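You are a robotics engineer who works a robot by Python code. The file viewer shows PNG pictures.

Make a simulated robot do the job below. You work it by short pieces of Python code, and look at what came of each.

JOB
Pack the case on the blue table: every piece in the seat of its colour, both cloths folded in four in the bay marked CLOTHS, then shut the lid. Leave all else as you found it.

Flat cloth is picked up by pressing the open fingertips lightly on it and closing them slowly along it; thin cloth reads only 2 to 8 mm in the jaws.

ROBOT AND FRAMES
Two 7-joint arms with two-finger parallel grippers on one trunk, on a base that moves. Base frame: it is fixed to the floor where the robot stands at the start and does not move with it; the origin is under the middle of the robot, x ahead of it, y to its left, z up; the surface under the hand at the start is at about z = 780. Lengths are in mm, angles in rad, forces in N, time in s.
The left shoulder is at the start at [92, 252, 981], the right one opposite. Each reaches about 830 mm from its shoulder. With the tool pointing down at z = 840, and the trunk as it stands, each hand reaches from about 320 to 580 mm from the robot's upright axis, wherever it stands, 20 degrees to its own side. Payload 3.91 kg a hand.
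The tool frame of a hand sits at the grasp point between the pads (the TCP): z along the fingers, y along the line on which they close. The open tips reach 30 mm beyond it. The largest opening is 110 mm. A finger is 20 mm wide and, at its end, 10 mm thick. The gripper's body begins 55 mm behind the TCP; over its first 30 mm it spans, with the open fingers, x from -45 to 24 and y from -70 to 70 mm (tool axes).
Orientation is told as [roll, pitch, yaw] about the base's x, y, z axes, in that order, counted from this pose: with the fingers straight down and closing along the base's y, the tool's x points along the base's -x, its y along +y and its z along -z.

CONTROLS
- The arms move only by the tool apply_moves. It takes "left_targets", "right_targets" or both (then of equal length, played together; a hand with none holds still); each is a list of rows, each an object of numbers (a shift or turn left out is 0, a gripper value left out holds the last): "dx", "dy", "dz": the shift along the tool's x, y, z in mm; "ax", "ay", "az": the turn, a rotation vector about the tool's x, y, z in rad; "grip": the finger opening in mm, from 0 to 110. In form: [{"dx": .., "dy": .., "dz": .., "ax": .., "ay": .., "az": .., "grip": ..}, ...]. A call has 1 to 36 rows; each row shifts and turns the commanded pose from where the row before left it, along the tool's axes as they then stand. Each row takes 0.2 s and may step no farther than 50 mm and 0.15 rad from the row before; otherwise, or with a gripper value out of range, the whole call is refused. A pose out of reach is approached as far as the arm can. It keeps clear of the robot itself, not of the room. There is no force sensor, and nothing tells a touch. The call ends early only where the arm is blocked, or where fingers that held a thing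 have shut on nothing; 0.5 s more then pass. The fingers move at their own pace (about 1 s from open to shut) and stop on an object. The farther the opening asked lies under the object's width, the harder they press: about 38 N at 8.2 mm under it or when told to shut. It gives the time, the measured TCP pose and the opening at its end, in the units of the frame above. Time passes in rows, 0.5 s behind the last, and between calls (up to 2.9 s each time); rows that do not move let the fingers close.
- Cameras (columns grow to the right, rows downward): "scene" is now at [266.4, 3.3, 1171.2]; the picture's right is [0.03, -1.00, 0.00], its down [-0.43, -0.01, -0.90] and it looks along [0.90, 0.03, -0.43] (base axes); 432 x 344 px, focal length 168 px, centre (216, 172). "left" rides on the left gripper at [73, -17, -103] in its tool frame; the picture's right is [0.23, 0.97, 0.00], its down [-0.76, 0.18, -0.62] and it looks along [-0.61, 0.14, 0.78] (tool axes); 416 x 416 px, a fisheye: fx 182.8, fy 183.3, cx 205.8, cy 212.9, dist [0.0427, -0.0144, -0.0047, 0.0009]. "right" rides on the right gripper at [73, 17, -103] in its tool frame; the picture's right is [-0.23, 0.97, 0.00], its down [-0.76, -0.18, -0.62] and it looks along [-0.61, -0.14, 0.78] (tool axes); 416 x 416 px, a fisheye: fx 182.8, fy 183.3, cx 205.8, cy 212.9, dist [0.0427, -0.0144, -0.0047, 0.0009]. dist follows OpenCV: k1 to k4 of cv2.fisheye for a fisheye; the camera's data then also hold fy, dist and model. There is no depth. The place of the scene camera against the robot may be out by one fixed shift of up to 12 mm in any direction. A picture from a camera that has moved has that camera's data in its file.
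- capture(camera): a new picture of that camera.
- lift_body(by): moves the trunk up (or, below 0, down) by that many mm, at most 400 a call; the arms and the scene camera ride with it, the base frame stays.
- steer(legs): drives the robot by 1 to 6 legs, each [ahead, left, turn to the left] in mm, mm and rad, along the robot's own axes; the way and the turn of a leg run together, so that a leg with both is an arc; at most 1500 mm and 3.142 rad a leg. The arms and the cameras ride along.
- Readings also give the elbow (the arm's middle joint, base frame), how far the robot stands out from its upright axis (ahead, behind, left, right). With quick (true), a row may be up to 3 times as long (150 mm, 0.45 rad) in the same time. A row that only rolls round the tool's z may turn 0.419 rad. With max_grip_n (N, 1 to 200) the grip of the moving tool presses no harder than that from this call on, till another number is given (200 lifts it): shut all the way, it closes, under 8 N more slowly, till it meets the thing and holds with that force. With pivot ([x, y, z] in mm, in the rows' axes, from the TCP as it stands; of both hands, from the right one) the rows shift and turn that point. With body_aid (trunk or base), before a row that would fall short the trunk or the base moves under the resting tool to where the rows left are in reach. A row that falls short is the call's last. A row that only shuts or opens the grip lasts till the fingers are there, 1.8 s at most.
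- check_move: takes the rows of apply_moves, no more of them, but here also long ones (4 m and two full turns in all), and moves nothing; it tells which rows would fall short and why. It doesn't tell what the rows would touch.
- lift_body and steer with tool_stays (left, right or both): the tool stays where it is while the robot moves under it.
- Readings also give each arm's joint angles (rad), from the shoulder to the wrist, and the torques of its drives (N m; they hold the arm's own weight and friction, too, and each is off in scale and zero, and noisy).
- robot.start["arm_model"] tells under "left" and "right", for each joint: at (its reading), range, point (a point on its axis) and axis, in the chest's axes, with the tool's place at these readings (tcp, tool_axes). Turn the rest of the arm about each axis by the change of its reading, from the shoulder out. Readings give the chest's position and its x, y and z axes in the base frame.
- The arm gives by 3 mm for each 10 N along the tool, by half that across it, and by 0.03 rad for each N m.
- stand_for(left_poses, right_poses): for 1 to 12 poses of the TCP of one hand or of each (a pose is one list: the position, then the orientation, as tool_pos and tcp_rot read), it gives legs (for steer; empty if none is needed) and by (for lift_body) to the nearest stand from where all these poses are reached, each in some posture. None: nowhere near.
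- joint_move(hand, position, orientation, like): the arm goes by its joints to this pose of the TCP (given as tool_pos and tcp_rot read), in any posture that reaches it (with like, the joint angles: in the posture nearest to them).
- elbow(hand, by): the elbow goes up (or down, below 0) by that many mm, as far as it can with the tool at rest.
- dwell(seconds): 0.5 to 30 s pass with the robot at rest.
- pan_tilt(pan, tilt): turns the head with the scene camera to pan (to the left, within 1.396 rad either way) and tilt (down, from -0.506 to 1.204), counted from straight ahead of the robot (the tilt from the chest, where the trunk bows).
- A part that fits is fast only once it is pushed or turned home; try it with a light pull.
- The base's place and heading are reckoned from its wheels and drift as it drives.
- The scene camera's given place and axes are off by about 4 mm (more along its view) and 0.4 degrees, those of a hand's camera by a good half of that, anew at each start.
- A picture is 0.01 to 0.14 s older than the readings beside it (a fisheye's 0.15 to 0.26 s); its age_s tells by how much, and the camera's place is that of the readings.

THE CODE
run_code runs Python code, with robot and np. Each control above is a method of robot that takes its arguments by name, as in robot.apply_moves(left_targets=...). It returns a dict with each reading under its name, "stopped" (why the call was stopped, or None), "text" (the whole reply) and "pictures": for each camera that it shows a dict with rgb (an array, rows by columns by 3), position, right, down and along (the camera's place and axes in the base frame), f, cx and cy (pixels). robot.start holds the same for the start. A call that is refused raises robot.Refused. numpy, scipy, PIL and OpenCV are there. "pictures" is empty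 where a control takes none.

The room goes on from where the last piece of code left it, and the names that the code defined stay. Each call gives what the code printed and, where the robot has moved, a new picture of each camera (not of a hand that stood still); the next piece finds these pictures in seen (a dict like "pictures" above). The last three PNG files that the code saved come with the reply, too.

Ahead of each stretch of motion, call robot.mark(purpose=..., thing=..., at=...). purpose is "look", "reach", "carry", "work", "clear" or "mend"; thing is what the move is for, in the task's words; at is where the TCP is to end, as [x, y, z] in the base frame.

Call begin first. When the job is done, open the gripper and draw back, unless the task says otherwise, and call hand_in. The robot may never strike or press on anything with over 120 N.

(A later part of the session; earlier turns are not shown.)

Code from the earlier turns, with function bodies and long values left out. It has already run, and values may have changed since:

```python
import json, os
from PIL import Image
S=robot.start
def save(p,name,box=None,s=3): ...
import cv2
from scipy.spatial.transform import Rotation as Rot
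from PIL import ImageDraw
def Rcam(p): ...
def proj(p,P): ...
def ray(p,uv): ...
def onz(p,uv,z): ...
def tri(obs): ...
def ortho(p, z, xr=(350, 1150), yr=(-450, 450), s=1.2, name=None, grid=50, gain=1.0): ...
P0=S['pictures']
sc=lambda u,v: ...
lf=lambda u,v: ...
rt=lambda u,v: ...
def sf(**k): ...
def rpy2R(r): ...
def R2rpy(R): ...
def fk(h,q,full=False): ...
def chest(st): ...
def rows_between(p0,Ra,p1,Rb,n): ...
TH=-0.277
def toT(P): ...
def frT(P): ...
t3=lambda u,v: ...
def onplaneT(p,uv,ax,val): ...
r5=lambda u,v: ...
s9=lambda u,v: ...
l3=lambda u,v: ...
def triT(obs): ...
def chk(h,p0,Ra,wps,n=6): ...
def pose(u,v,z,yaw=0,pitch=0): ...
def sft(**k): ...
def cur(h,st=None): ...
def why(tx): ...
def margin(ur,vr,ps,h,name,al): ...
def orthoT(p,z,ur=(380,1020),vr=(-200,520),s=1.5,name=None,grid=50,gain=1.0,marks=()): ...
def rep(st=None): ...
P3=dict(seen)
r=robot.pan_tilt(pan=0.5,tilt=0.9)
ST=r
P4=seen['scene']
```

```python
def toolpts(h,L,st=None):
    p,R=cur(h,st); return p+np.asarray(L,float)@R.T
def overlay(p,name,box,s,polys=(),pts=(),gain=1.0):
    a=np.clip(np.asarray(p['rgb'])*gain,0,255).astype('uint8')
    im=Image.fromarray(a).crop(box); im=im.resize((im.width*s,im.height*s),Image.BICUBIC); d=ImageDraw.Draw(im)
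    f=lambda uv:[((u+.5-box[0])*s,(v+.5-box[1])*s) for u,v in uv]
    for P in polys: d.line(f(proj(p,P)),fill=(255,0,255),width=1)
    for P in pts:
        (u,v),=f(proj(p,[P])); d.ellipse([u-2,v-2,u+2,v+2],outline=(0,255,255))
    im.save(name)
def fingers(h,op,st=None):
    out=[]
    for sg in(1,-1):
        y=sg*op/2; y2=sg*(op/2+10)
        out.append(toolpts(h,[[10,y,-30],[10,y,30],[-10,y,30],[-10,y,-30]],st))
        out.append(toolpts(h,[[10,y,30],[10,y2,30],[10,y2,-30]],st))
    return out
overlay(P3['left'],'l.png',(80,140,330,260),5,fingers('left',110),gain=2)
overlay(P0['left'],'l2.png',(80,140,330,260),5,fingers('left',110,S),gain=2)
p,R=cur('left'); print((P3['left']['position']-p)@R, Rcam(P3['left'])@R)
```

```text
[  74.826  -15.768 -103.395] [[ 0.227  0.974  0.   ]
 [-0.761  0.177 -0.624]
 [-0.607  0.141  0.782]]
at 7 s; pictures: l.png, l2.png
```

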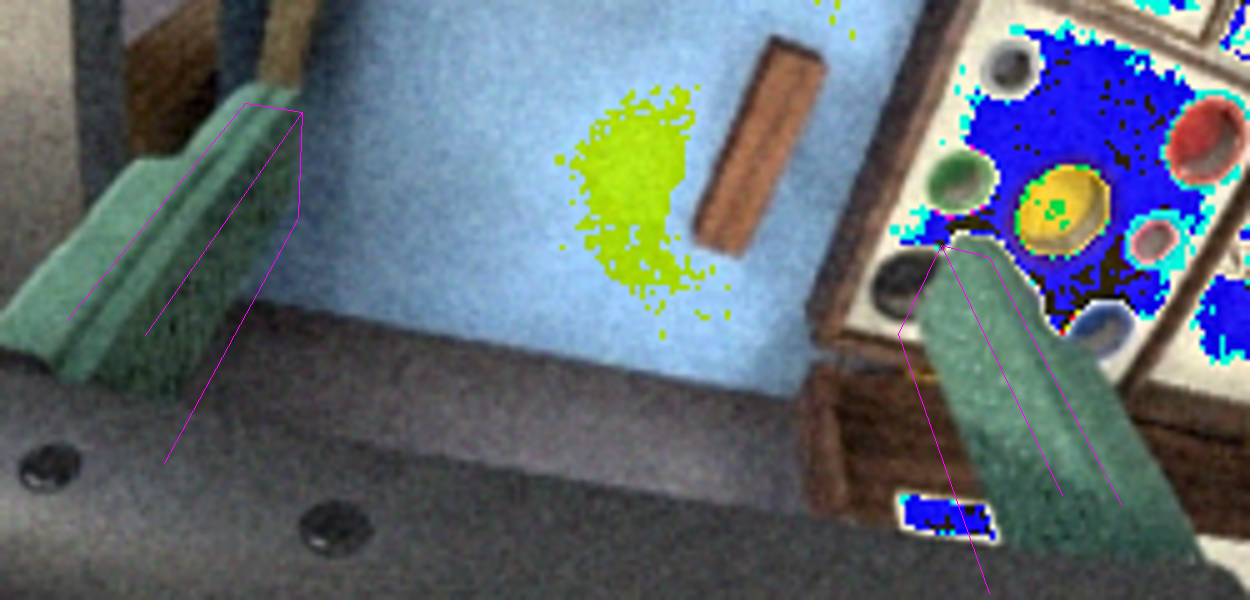

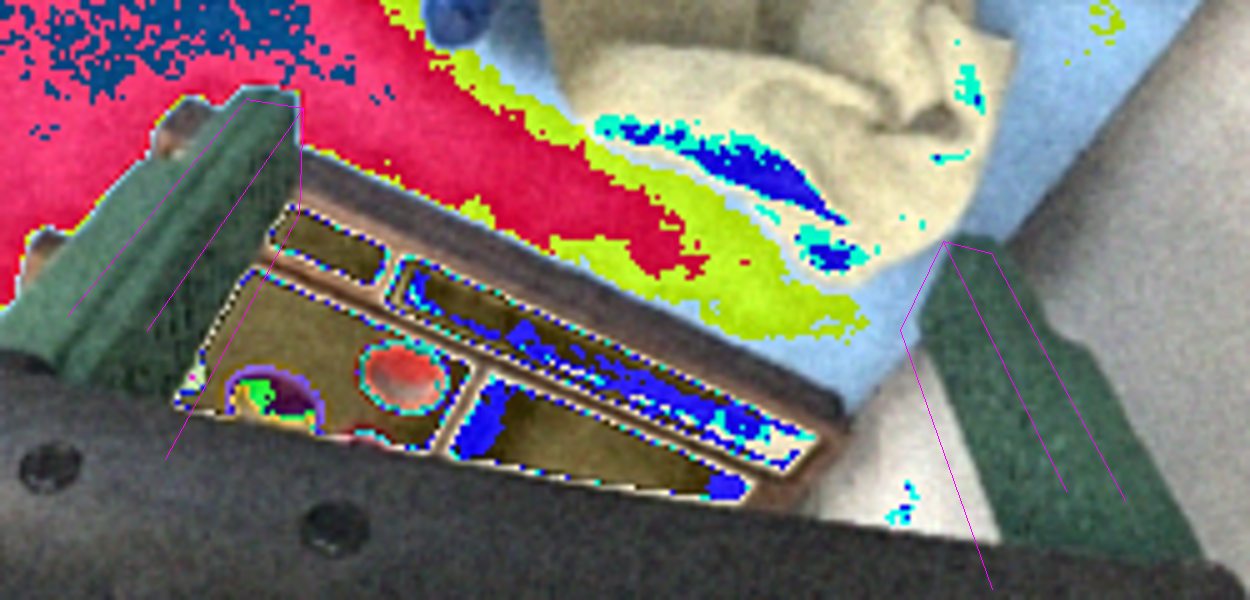

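```python
from scipy.spatial.transform import Slerp
def RT(roll=0,pitch=0,yaw=0): return rpy2R([roll,pitch,yaw+TH])
CMD={h:cur(h) for h in('left','right')}
CAMT={'left':np.array([72.5,-16.8,-103.]),'right':np.array([73.,17.,-103.])}
def fix(p,h,st=None):
    q=dict(p); t,R=cur(h,st); q['position']=t+R@CAMT[h]; q['tcp']=t; q['R']=R; q['open']=(st or ST)[h+'_opening']; return q
def W(u,v,z,roll=0,pitch=0,yaw=0,g=None,r=25,vmax=None,R=None):
    return dict(p=frT([u,v,z]),R=RT(roll,pitch,yaw) if R is None else R,g=g,r=r,vmax=vmax)
def dense(start,wps,M=60):
    P=[start[0]]+[w['p'] for w in wps]; Rs=[start[1]]+[w['R'] for w in wps]; K=len(wps)
    s=np.linspace(0,K,K*M+1); pos=np.stack([np.interp(s,np.arange(K+1),[p[i] for p in P]) for i in range(3)],1)
    for k in range(1,K):
        a=np.linalg.norm(P[k]-P[k-1]); b=np.linalg.norm(P[k+1]-P[k]); rr=wps[k-1]['r']
        if rr<=0 or a<1 or b<1: continue
        fa=min(rr/a,.5); fb=min(rr/b,.5); A=P[k]+(P[k-1]-P[k])*fa; B=P[k]+(P[k+1]-P[k])*fb
        m=(s>=k-fa)&(s<=k+fb); t=np.interp(s[m],[k-fa,k,k+fb],[0,.5,1])[:,None]
        pos[m]=(1-t)**2*A+2*t*(1-t)*P[k]+t**2*B
    return s,pos,Slerp(np.arange(K+1),Rot.from_matrix(np.array(Rs)))(s)
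def plan(L=None,R=None,vmax=42,wmax=.13,acc=16,hold=0):
    hs={h:w for h,w in(('left',L),('right',R)) if w}
    D={h:dense(CMD[h],w) for h,w in hs.items()}; s=next(iter(D.values()))[0]
    seg=np.minimum(((s[1:]+s[:-1])/2).astype(int),int(s[-1])-1)
    ds=np.max([np.maximum(np.linalg.norm(np.diff(d[1],axis=0),axis=1),(d[2][:-1].inv()*d[2][1:]).magnitude()*vmax/wmax) for d in D.values()],0)+1e-6
    vm=np.min([[w[k]['vmax'] or vmax for k in seg] for w in hs.values()],0).astype(float)
    v=np.concatenate([[3],np.minimum(vm[1:],vm[:-1]),[2]])
    for i in range(1,len(v)): v[i]=min(v[i],np.sqrt(v[i-1]**2+2*acc*1.5*ds[i-1]))
    for i in range(len(v)-2,-1,-1): v[i]=min(v[i],np.sqrt(v[i+1]**2+2*acc*ds[i]))
    t=np.concatenate([[0],np.cumsum(ds/((v[1:]+v[:-1])/2))]); N=max(1,int(np.ceil(t[-1]-.05)))
    sk=np.interp(np.linspace(0,t[-1],N+1)[1:],t,s); out={}; ends={}; trace={}
    for h,(s_,pos,rot) in D.items():
        p,Rm=CMD[h]; rows=[]; sl=Slerp(s,rot); trace[h]=[]
        for x in sk:
            x=min(x,s[-1]); p1=np.array([np.interp(x,s,pos[:,i]) for i in range(3)]); R1=sl(x).as_matrix()
            l=Rm.T@(p1-p); a=Rot.from_matrix(Rm.T@R1).as_rotvec()
            row=dict(zip(('dx','dy','dz','ax','ay','az'),map(float,[*l,*a])))
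            g=hs[h][min(int(x-1e-9),len(hs[h])-1)]['g']
            if g is not None: row['grip']=float(g)
            rows.append(row); p,Rm=p1,R1; trace[h].append((p1,R1))
        out[h+'_targets']=rows+[{'dx':0.}]*hold; ends[h]=(p,Rm)
    return out,ends,trace
PICS=[]
def take(r,hs=()):
    global ST; ST=r
    for h in('left','right'):
        if h in r['pictures']: PICS.append((h,fix(r['pictures'][h],h,r)))
def go(L=None,R=None,check=True,dry=False,kw={},**k):
    out,ends,tr=plan(L,R,**k); n=len(next(iter(out.values())))
    if check and n<=36:
        tx=robot.check_move(**out)['text']
        if 'short' in tx or dry:
            print(n,'rows;',tx)
            if not dry: raise RuntimeError('not moved')
    if dry: return out,tr
    for i in range(0,n,36):
        r=robot.apply_moves(**{a:b[i:i+36] for a,b in out.items()},**kw); take(r)
        if r['stopped'] or 'short' in r['text']:
            print('STOP',r['stopped'],r['text'][-400:])
            for h in ends: CMD[h]=cur(h)
            raise RuntimeError('stopped')
    for h in ends:
        CMD[h]=ends[h]; p,Rm=cur(h)
        e=R2rpy(Rm); e[2]-=TH
        print(h,n,'rows; T',toT(p).round(1),'err',toT(p-ends[h][0]).round(1),'rpy',e.round(3),'open',r[h+'_opening'],'elbow',toT(r[h+'_elbow']).round(),'q',r[h+'_joint angles'])
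    return r
def grip(h,g,N=None,n=1):
    kw={} if N is None else dict(max_grip_n=N)
    hs=[h] if h!='both' else ['left','right']
    r=robot.apply_moves(**{x+'_targets':[{'grip':float(g)}]*n for x in hs},**kw); take(r)
    print('open',[r[x+'_opening'] for x in hs],r['stopped']); return r
def snap(h):
    r=robot.capture(camera=h); p=r['pictures'][h]
    if h=='scene': return p
    p=fix(p,h,r if h+'_tool_pos' in r else ST); PICS.append((h,p)); return p
def mark(purpose,thing,u,v,z): robot.mark(purpose=purpose,thing=thing,at=[round(float(x),1) for x in frT([u,v,z])])
def overlay(p,name,box=(0,0,416,416),s=3,polys=(),pts=(),gain=1.0):
    a=np.clip(np.asarray(p['rgb']).astype(float)*gain,0,255).astype('uint8')
    im=Image.fromarray(a).crop(box); im=im.resize((im.width*s,im.height*s),Image.BICUBIC); d=ImageDraw.Draw(im)
    f=lambda uv:[((u+.5-box[0])*s,(v+.5-box[1])*s) for u,v in uv]
    for P in polys: d.line(f(proj(p,P)),fill=(255,0,255),width=1)
    for P in pts:
        (u,v),=f(proj(p,[P])); d.ellipse([u-2,v-2,u+2,v+2],outline=(0,255,255))
    im.save(name)
L3=fix(P3['left'],'left',dict(left_tool_pos=[755.0,-197.1,1027.6],left_tcp_rot=[-0.003,-0.007,-0.281],left_opening=110.1))
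mark('reach','brown handle',849,86,870)
go(L=[W(849,86,870,pitch=-.25,yaw=-.06,g=44)])
A1=snap('left')
orthoT(A1,800,(700,950),(20,320),4,'l.png',gain=1.5,grid=25)
overlay(A1,'l2.png',(60,30,416,290),3,fingers('left',ST['left_opening']),gain=1.5)
```

```text
left 7 rows; T [849.2  86.3 869.5] err [ 0.2  0.3 -0.5] rpy [-0.    -0.246 -0.058] open 44.2 elbow [ 553.  254. 1132.] q [2.161, 0.367, -1.967, 1.093, 1.658, -1.096, 0.684]
at 9 s; pictures: scene, left, l.png, l2.png
```

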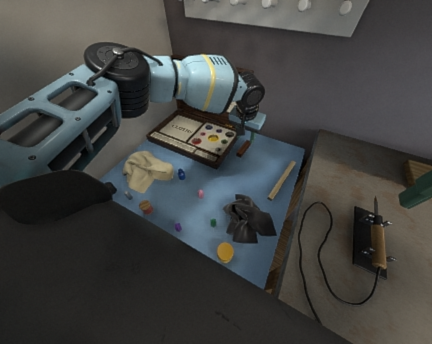

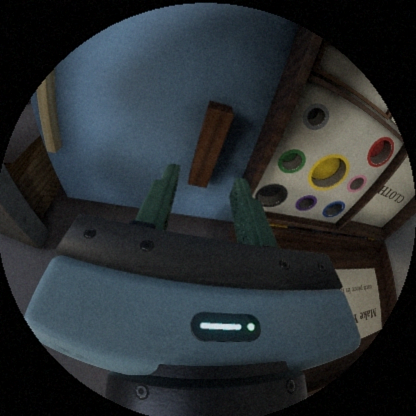

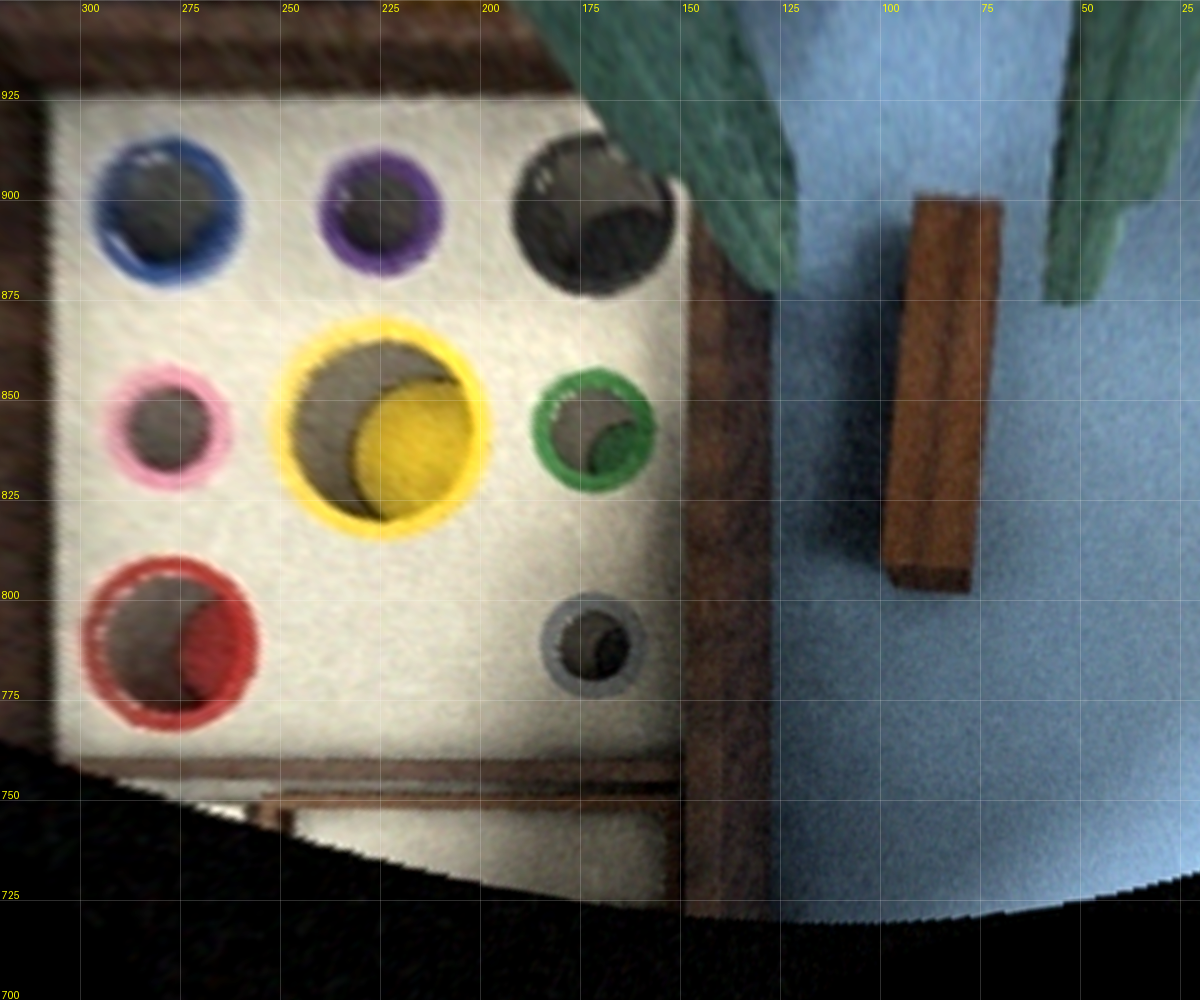

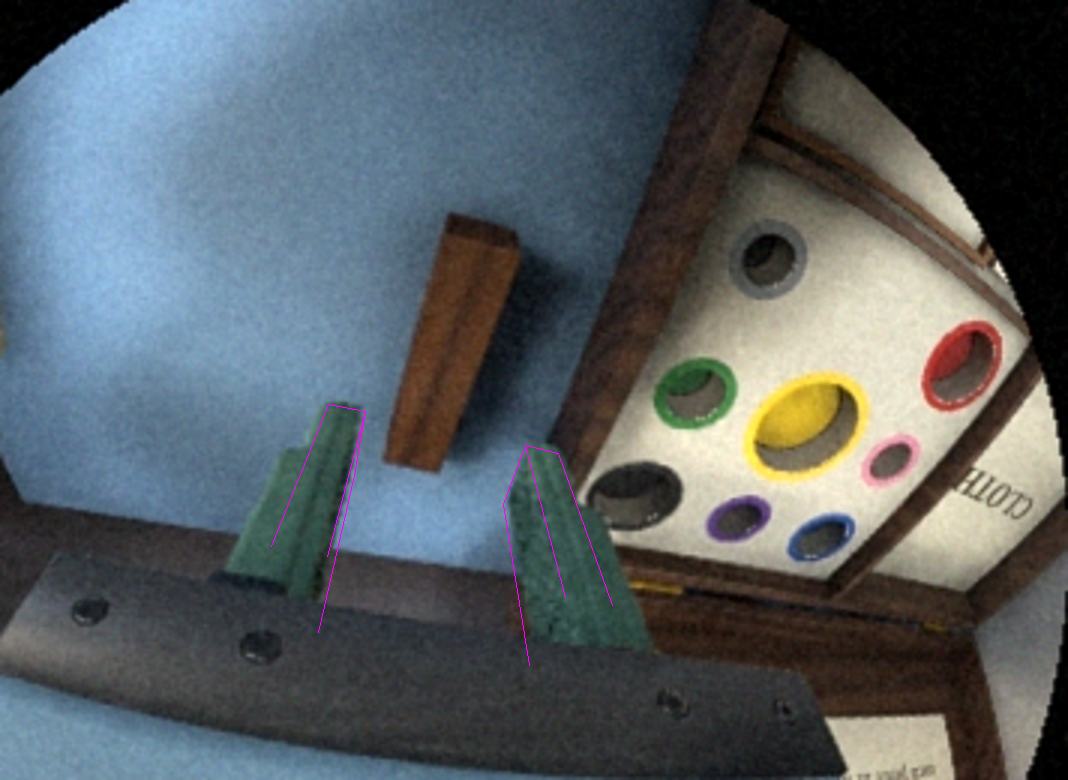

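```python
from scipy.optimize import least_squares
from scipy.ndimage import map_coordinates,gaussian_filter1d
def samp(p,PT):
    uv=proj(p,frT(PT)); a=np.asarray(p['rgb']).astype(float)
    return np.stack([map_coordinates(a[...,k],[uv[...,1],uv[...,0]],order=3,mode='nearest') for k in range(3)],-1)
def ringfit(p,c,R,z,win=3.5,it=3,angs=None,ret=False):
    c=np.array(c,float); th=np.linspace(0,2*np.pi,60,endpoint=False) if angs is None else np.radians(angs)
    for k in range(it):
        rr=np.arange(R-win,R+win,.2); U=c[0]+np.cos(th)[:,None]*rr; V=c[1]+np.sin(th)[:,None]*rr
        a=samp(p,np.stack([U,V,np.full_like(U,z)],-1)); g=gaussian_filter1d(a[...,2]+.3*a[...,1],2.5,axis=1,order=1)
        i=g.argmax(1); ok=(i>1)&(i<len(rr)-2); E=np.stack([U[np.arange(len(th)),i],V[np.arange(len(th)),i]],1)[ok]
        f=least_squares(lambda x:np.hypot(*(E-x[:2]).T)-x[2],[*c,R],loss='cauchy',f_scale=.4); c=f.x[:2]; R=f.x[2]; win=max(2.2,win*.7)
    return c,R,np.median(abs(f.fun)),ok.sum()
SEAT=dict(blue=(897,278,19),purple=(897,225,16),black=(897,171,20.5),pink=(843,278,16),yellow=(843,225,28),green=(843,171,15.5),red=(789,278,22),grey=(789,171,13))
S3=dict(blue=(888,271,18),pink=(836,271,15),yellow=(836,220,27),green=(836,168,15),red=(784,271,21),grey=(784,168,12))
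for n,(u,v,R) in SEAT.items():
    c,Rr,e,k=ringfit(A1,(u,v),R,800); s=f'{n} {c.round(1)} R {Rr:.1f} e {e:.2f} {k}'
    if n in S3:
        c3,R3,e3,k3=ringfit(L3,S3[n][:2],S3[n][2],808)
        s+=f' | {c3.round(1)} {R3:.1f} {e3:.2f} '+str(triT([(A1,proj(A1,frT([*c,800]))),(L3,proj(L3,frT([*c3,808])))]))
    print(s)
overlay(L3,'l.png',(200,130,270,200),12,gain=1.8)
overlay(A1,'l2.png',(170,90,270,200),9,gain=2.2)
```

```text
blue [896.8 278.1] R 18.3 e 0.20 60 | [889.4 270.5] 16.6 0.46 (array([892.2, 273.1, 804.1]), [[0.5, -0.2], [-0.3, 0.2]])
purple [896.3 224.7] R 15.3 e 0.20 60
black [896.4 171.5] R 20.5 e 0.19 60
pink [842.5 277.4] R 15.5 e 0.35 60 | [837.2 270. ] 10.8 0.27 (array([840.4, 274.5, 802.3]), [[0.5, -0.4], [-0.2, 0.3]])
yellow [842.6 224.7] R 27.4 e 0.21 60 | [836.7 218.6] 22.9 0.18 (array([838.5, 219.7, 805.6]), [[0.7, -0.4], [-0.4, 0.3]])
green [842.3 171.6] R 15.4 e 0.16 60 | [836.9 167.2] 14.5 0.22 (array([836.7, 166.1, 809.2]), [[0.5, -0.1], [-0.2, 0.0]])
red [788.9 277.5] R 22.0 e 0.19 60 | [785.8 269.8] 21.1 0.21 (array([788. , 275.5, 801.3]), [[0.2, -0.4], [-0.1, 0.2]])
grey [788.6 171.6] R 13.4 e 0.15 60 | [782.7 167.8] 10.7 0.32 (array([788.3, 176.1, 792.5]), [[0.6, -1.9], [-0.3, 0.9]])
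at 9 s; pictures: l.png, l2.png
```

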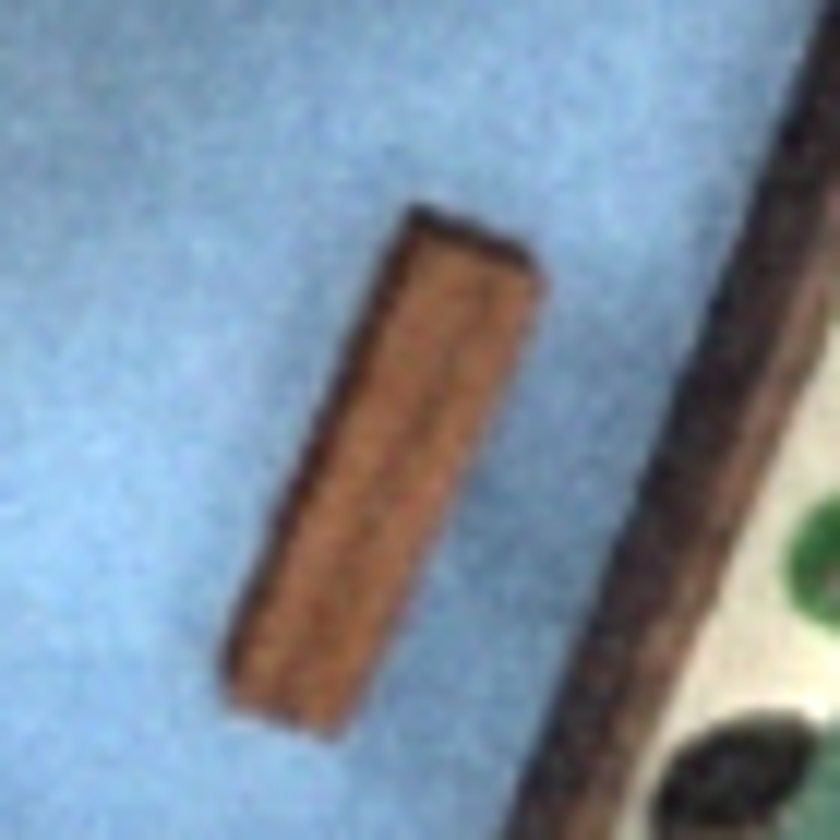

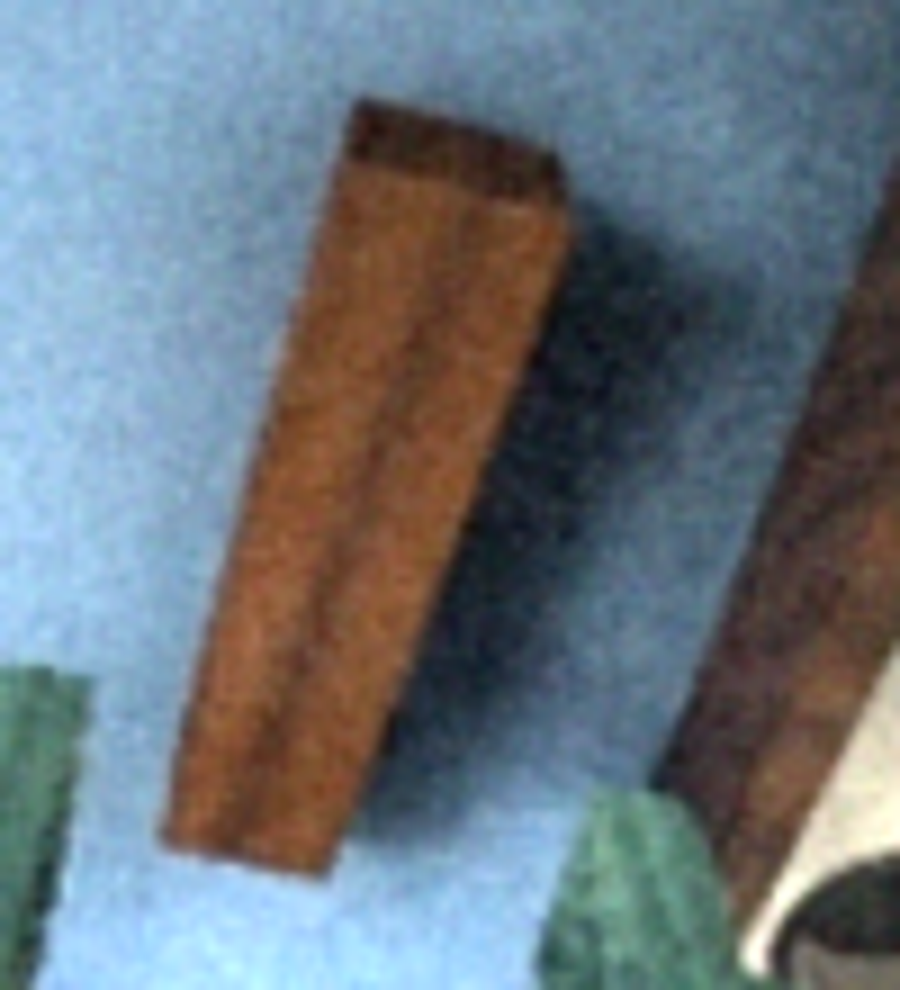

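```python
orthoT(A1,780,(640,1000),(-200,160),2.6,'l.png',gain=2,grid=20)
orthoT(L3,780,(640,1000),(-200,160),2.6,'l2.png',gain=2,grid=20)
print(toT(A1['position']),toT(L3['position']))
def px(box,s): return lambda u,v:(box[0]+(u+.5)/s-.5,box[1]+(v+.5)/s-.5)
a=px((170,90),9); b=px((200,130),12)
for n,pa,pb in [('nearR top',(343,158),(420,238)),('nearL top',(574,208),(549,280)),('farL top',(328,880),(336,742)),('farR top',(160,845),(235,712)),('nearR bot',(358,97),(412,200)),('nearL bot',(553,152),(530,245))]:
    print(n,triT([(A1,a(*pa)),(L3,b(*pb))]),toT(onz(A1,a(*pa),800 if 'top' in n else 780)).round(1),toT(onz(L3,b(*pb),800 if 'top' in n else 780)).round(1))
```

```text
[752.952  75.071 951.743] [ 706.836    0.686 1130.14 ]
nearR top (array([806. ,  77.2, 802.6]), [[-0.1, -0.8], [0.0, 0.4]]) [807.7  77.3 800. ] [806.1  77.5 800. ]
nearL top (array([806.5,  98.5, 803.9]), [[-0.0, -0.3], [0.0, 0.1]]) [808.2  99.3 800. ] [807.5  99.6 800. ]
farL top (array([897.9,  90.8, 802.8]), [[-0.3, -0.3], [0.2, 0.1]]) [901.   91.5 800. ] [899.3  91.1 800. ]
farR top (array([893.2,  70.1, 806.8]), [[0.3, 0.3], [-0.1, -0.2]]) [899.3  69.5 800. ] [897.4  72.  800. ]
nearR bot (array([805.1,  77.7, 786. ]), [[0.0, -0.8], [-0.0, 0.4]]) [807.9  78.  780. ] [806.1  78.9 780. ]
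nearL bot (array([805.1,  96.9, 793. ]), [[-0.0, -0.4], [0.0, 0.2]]) [809.7  98.8 780. ] [808.5 100.5 780. ]
at 9 s; pictures: l.png, l2.png
```

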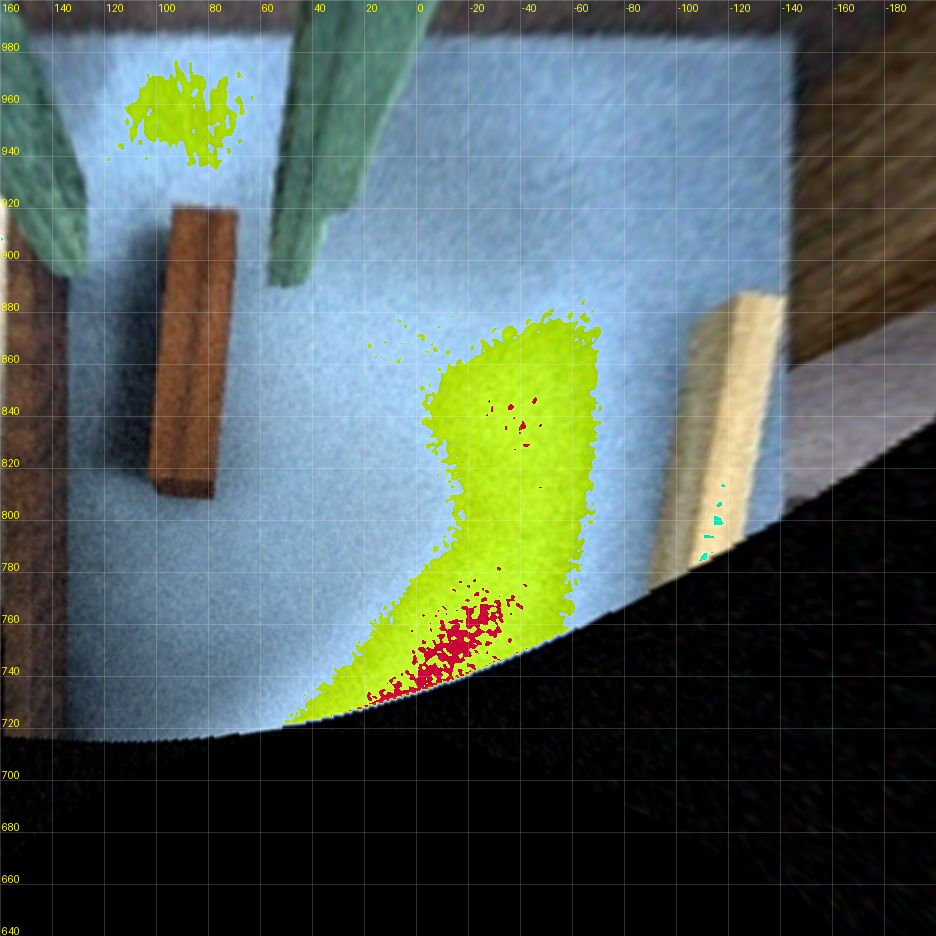

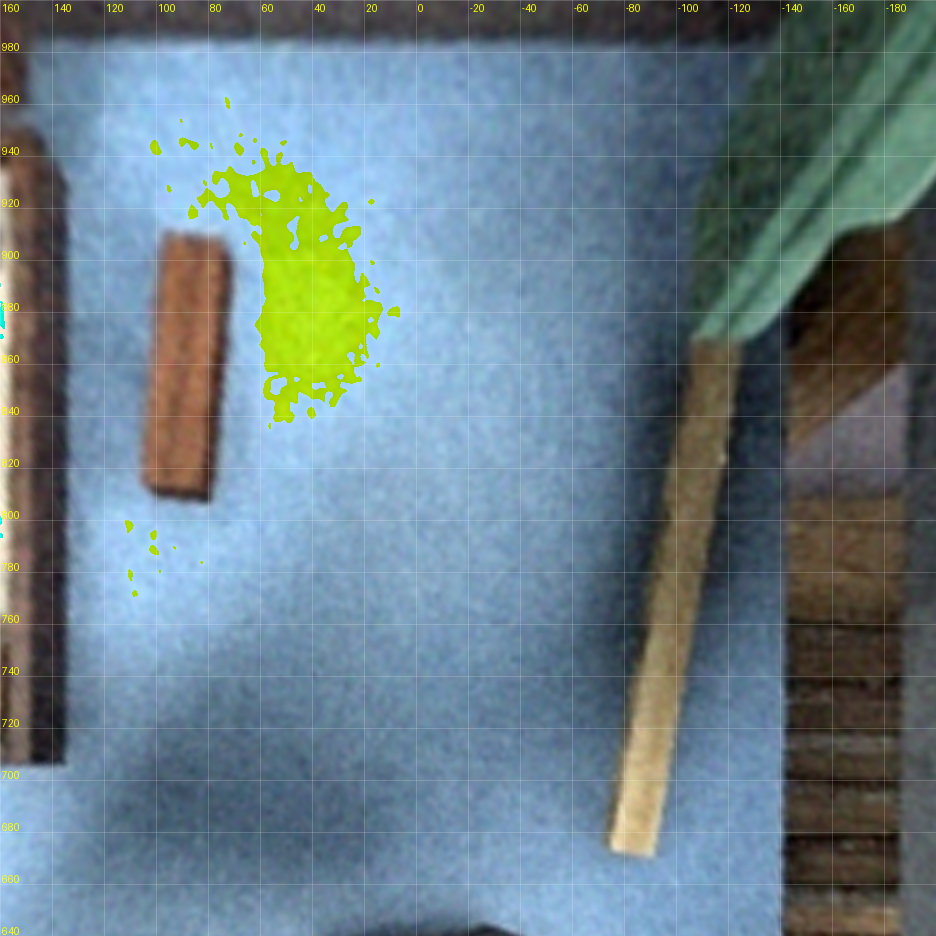

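```python
_orthoT=orthoT
def orthoT(p,z,*a,gain=1.0,**k): return _orthoT(p,z,*a,gain=float(gain),**k)
L0=fix(P0['left'],'left',S)
orthoT(L0,803,(690,830),(120,500),3.2,'l.png',gain=1.5,grid=20)
orthoT(L3,803,(690,830),(120,500),3.2,'l2.png',gain=1.5,grid=20)
a=Image.open('l.png'); b=Image.open('l2.png'); c=Image.new('RGB',(a.width,a.height*2)); c.paste(a,(0,0)); c.paste(b,(0,a.height)); c.save('l.png'); os.remove('l2.png')
overlay(A1,'l3.png',(290,20,416,160),8,gain=2)
print(toT(L0['position']))
```

```text
[ 498.319  238.459 1130.403]
at 9 s; pictures: l.png, l3.png
```

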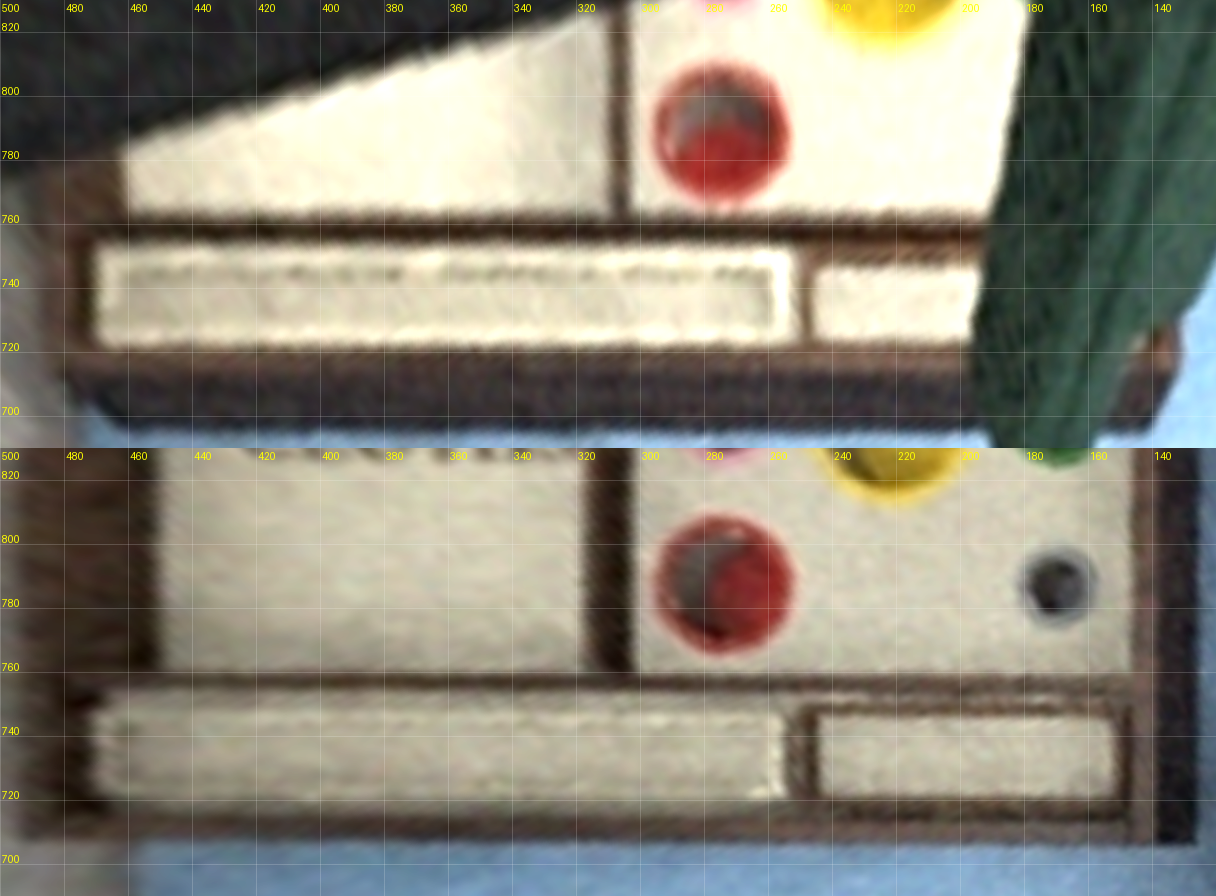

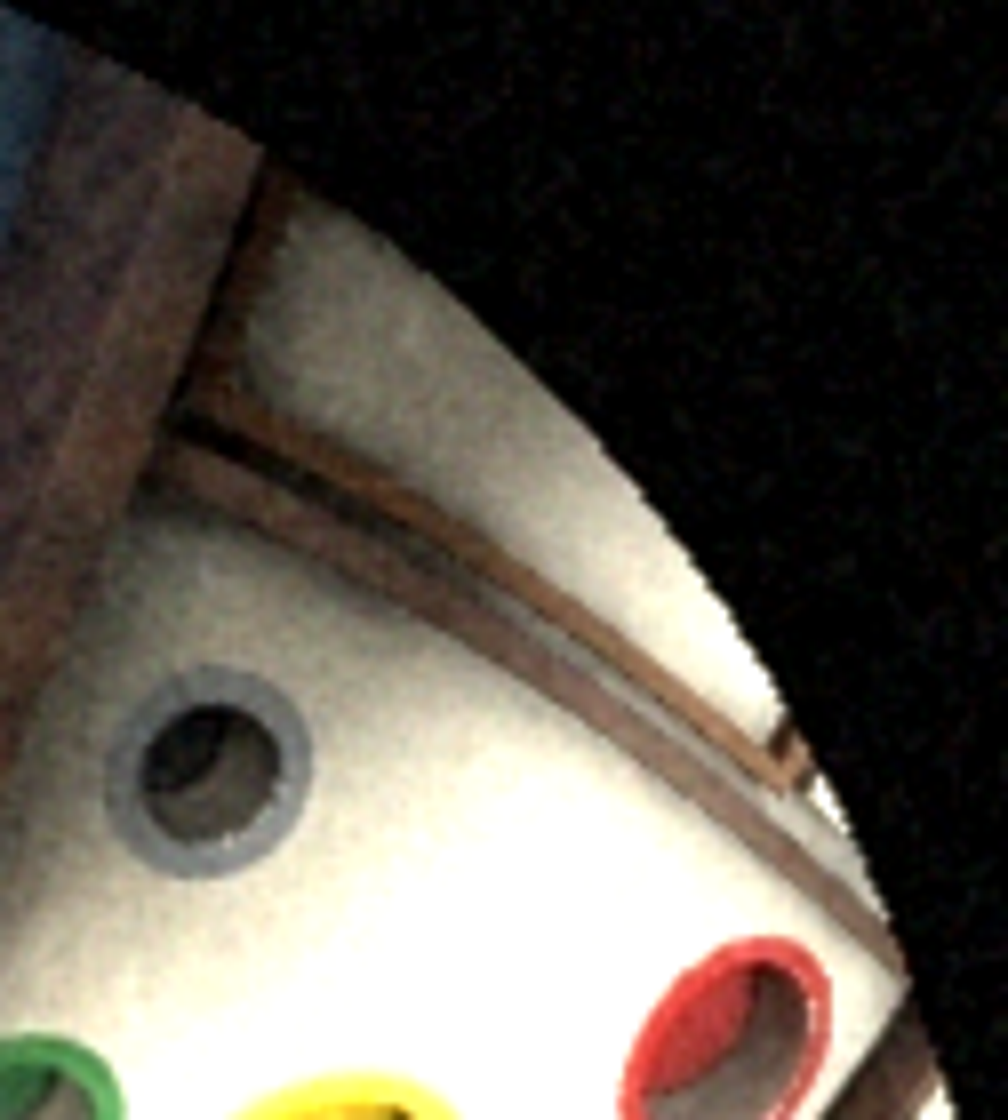

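```python
mark('reach','brown handle',846,85,823)
go(L=[W(846,85,823,pitch=-.25,yaw=-.082,g=44)])
A2=snap('left')
orthoT(A2,802,(780,930),(30,180),5,'l.png',gain=2,grid=10)
grip('left',0,N=20)
A3=snap('left')
orthoT(A3,802,(780,930),(30,180),5,'l2.png',gain=2,grid=10)
```

```text
left 3 rows; T [845.6  85.  822.8] err [-0.4 -0.  -0.2] rpy [ 0.    -0.246 -0.076] open 44.2 elbow [ 556.  249. 1109.] q [2.094, 0.347, -2.004, 1.068, 1.641, -1.014, 0.679]
open [21.1] None
at 12 s; pictures: scene, left, l.png, l2.png
```

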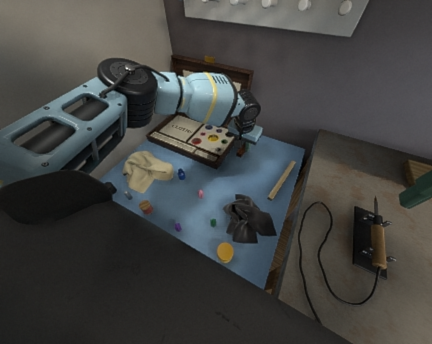

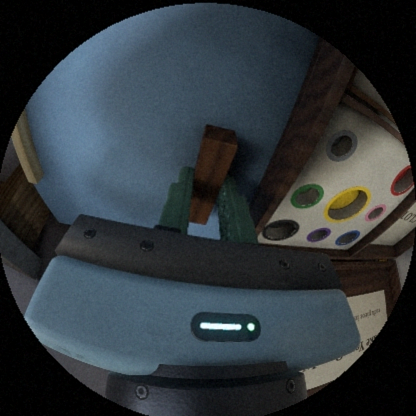

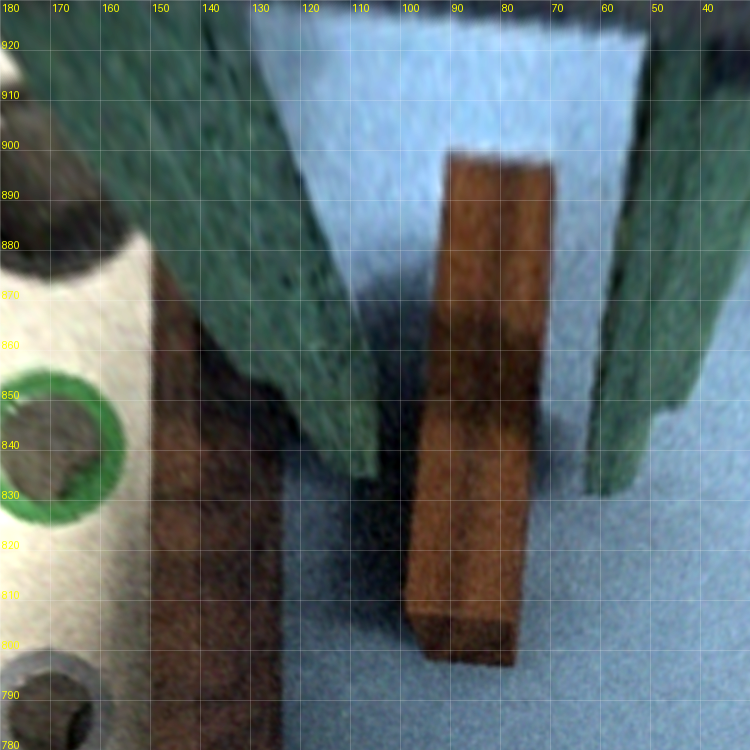

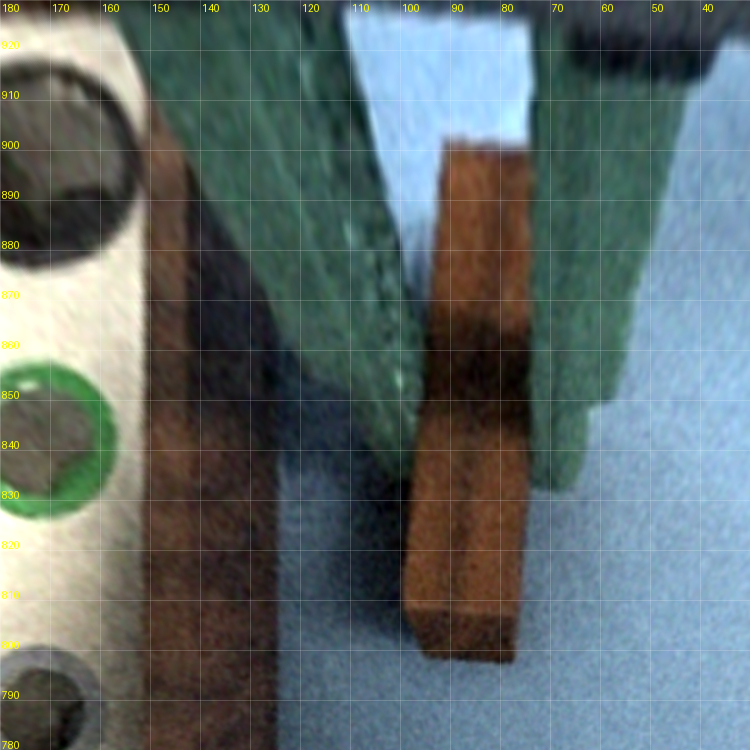

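```python
r=robot.capture(camera='left'); print(r.keys()); print(r['text'])
for h,p in PICS: 
    e=R2rpy(p['R']); print(h,toT(p['tcp']).round(1),e.round(4),p['age_s'],p['along'])
print(toT(CMD['left'][0]),R2rpy(CMD['left'][1]))
for nm,p in(('A1',A1),('A2',A2),('A3',A3)):
    print(nm,[(n,ringfit(p,(u,v),R,802)[0].round(1).tolist()) for n,(u,v,R) in dict(green=(841,171,15),yellow=(841,223,27),red=(788,276,22),purple=(894,223,15)).items()])
```

```text
dict_keys(['stopped', 'text', 'taken', 'pictures'])
taken
left [849.2  86.3 869.5] [-0.    -0.246 -0.335] 0.248 [ 0.783 -0.122 -0.61 ]
left [845.6  85.  822.8] [ 0.    -0.246 -0.353] 0.245 [ 0.781 -0.136 -0.61 ]
left [845.6  85.  823. ] [ 0.    -0.246 -0.361] 0.257 [ 0.78  -0.142 -0.609]
[846.  85. 823.] [ 0.    -0.25  -0.359]
A1 [('green', [841.1, 170.3]), ('yellow', [841.4, 222.8]), ('red', [788.5, 274.8]), ('purple', [894.4, 222.7])]
A2 [('green', [840.3, 170.3]), ('yellow', [840.6, 223.0]), ('red', [787.4, 275.5]), ('purple', [894.5, 223.5])]
A3 [('green', [841.7, 172.1]), ('yellow', [840.8, 223.5]), ('red', [787.6, 279.5]), ('purple', [897.0, 226.3])]
at 12 s; pictures: none, as the robot has not moved
```

```python
mark('carry','brown handle',733,209,843)
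go(L=[W(846,85,880,pitch=-.25,yaw=-.082),W(733,209,885,pitch=-.25,yaw=-np.pi/2),W(733,209,860,pitch=-.25,yaw=-np.pi/2)])
B1=snap('left')
orthoT(B1,803,(690,830),(130,330),5,'l.png',gain=1.6,grid=10)
orthoT(B1,839,(690,830),(130,330),5,'l2.png',gain=1.6,grid=10)
print([(n,ringfit(B1,(u,v),R,802)[0].round(1).tolist()) for n,(u,v,R) in dict(green=(841,171,15),yellow=(841,223,27),red=(788,276,22)).items()])
```

```text
left 16 rows; T [732.7 209.2 859.4] err [-0.3  0.2 -0.6] rpy [ 0.    -0.251 -1.57 ] open 21.1 elbow [ 469.  399. 1115.] q [2.11, 0.881, -1.843, 1.48, 1.84, -1.197, -1.04]
[('green', [841.0, 173.1]), ('yellow', [841.7, 224.6]), ('red', [790.1, 276.2])]
at 15 s; pictures: scene, left, l.png, l2.png
```

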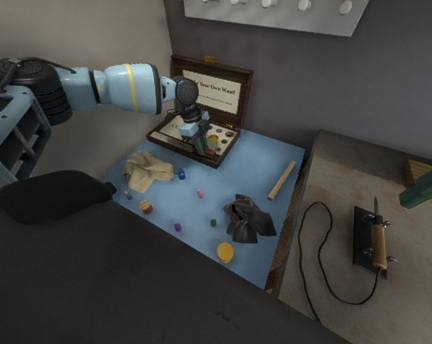

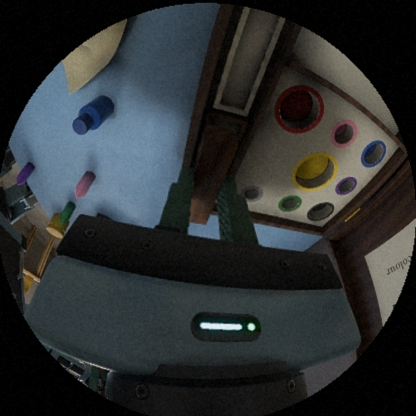

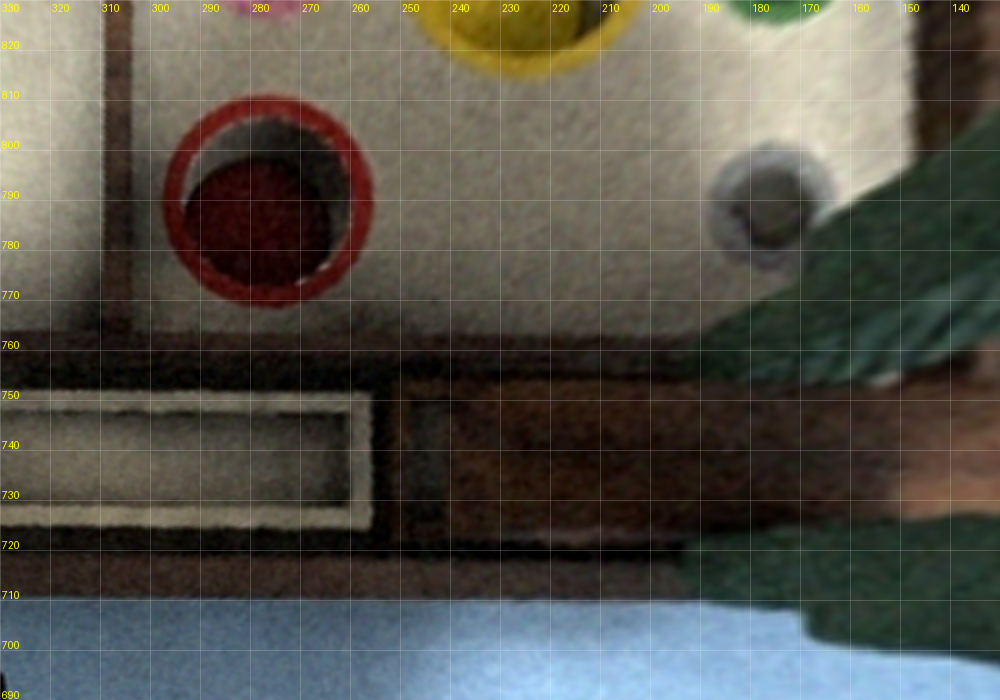

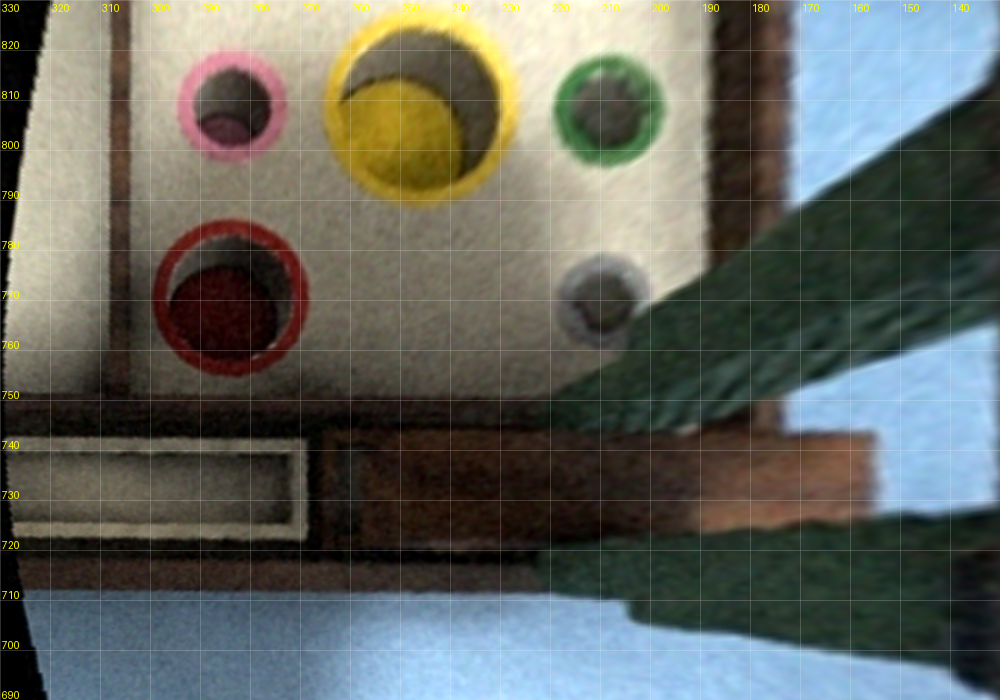

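```python
def gam(p,g=.55,sm=.6):
    q=dict(p); a=np.asarray(p['rgb']).astype('float32')
    if sm: a=cv2.GaussianBlur(a,(0,0),sm)
    q['rgb']=np.clip(255*(a/200)**g,0,255).astype('uint8'); return q
def stack(names,out,hor=False):
    I=[Image.open(n).convert('RGB') for n in names]
    c=Image.new('RGB',(sum(i.width for i in I),max(i.height for i in I)) if hor else (max(i.width for i in I),sum(i.height for i in I))); o=0
    for i in I:
        c.paste(i,(o,0) if hor else (0,o)); o+=i.width if hor else i.height
    for n in names: os.remove(n)
    c.save(out)
G=gam(B1,.6)
orthoT(G,804,(705,770),(130,290),7,'a.png',gain=1.8,grid=10)
orthoT(G,839,(705,770),(130,290),7,'b.png',gain=1.8,grid=10)
orthoT(gam(A1,.7),804,(705,770),(130,290),7,'c.png',gain=1.3,grid=10)
stack(['a.png','b.png','c.png'],'l.png')
```

```text
at 15 s; pictures: l.png
```

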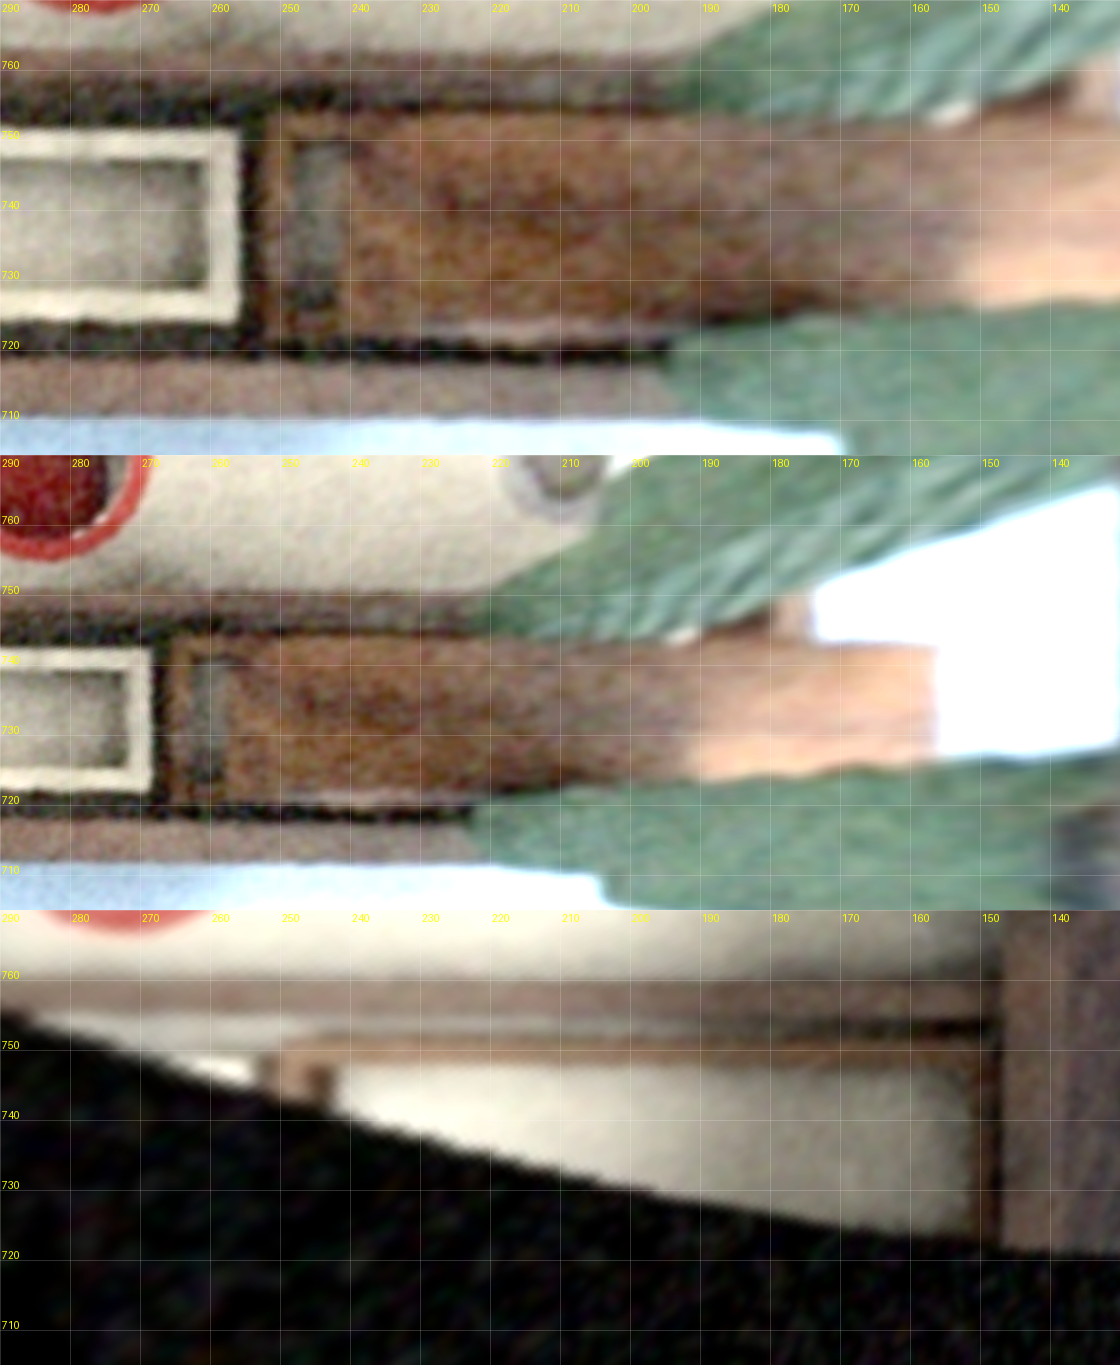

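```python
go(L=[W(737.6,207.6,851,pitch=-.25,yaw=-np.pi/2,r=4),W(737.6,207.6,843.5,pitch=-.25,yaw=-np.pi/2)])
B2=snap('left'); G=gam(B2,.6)
orthoT(G,804,(705,770),(130,290),7,'a.png',gain=1.8,grid=10)
orthoT(G,823,(705,770),(130,290),7,'b.png',gain=1.8,grid=10)
stack(['a.png','b.png'],'l.png')
```

```text
left 2 rows; T [737.5 207.8 848.2] err [-0.1  0.2  4.7] rpy [-0.002 -0.249 -1.568] open 21.1 elbow [ 474.  394. 1113.] q [2.107, 0.855, -1.874, 1.443, 1.859, -1.169, -1.059]
at 16 s; pictures: scene, left, l.png
```

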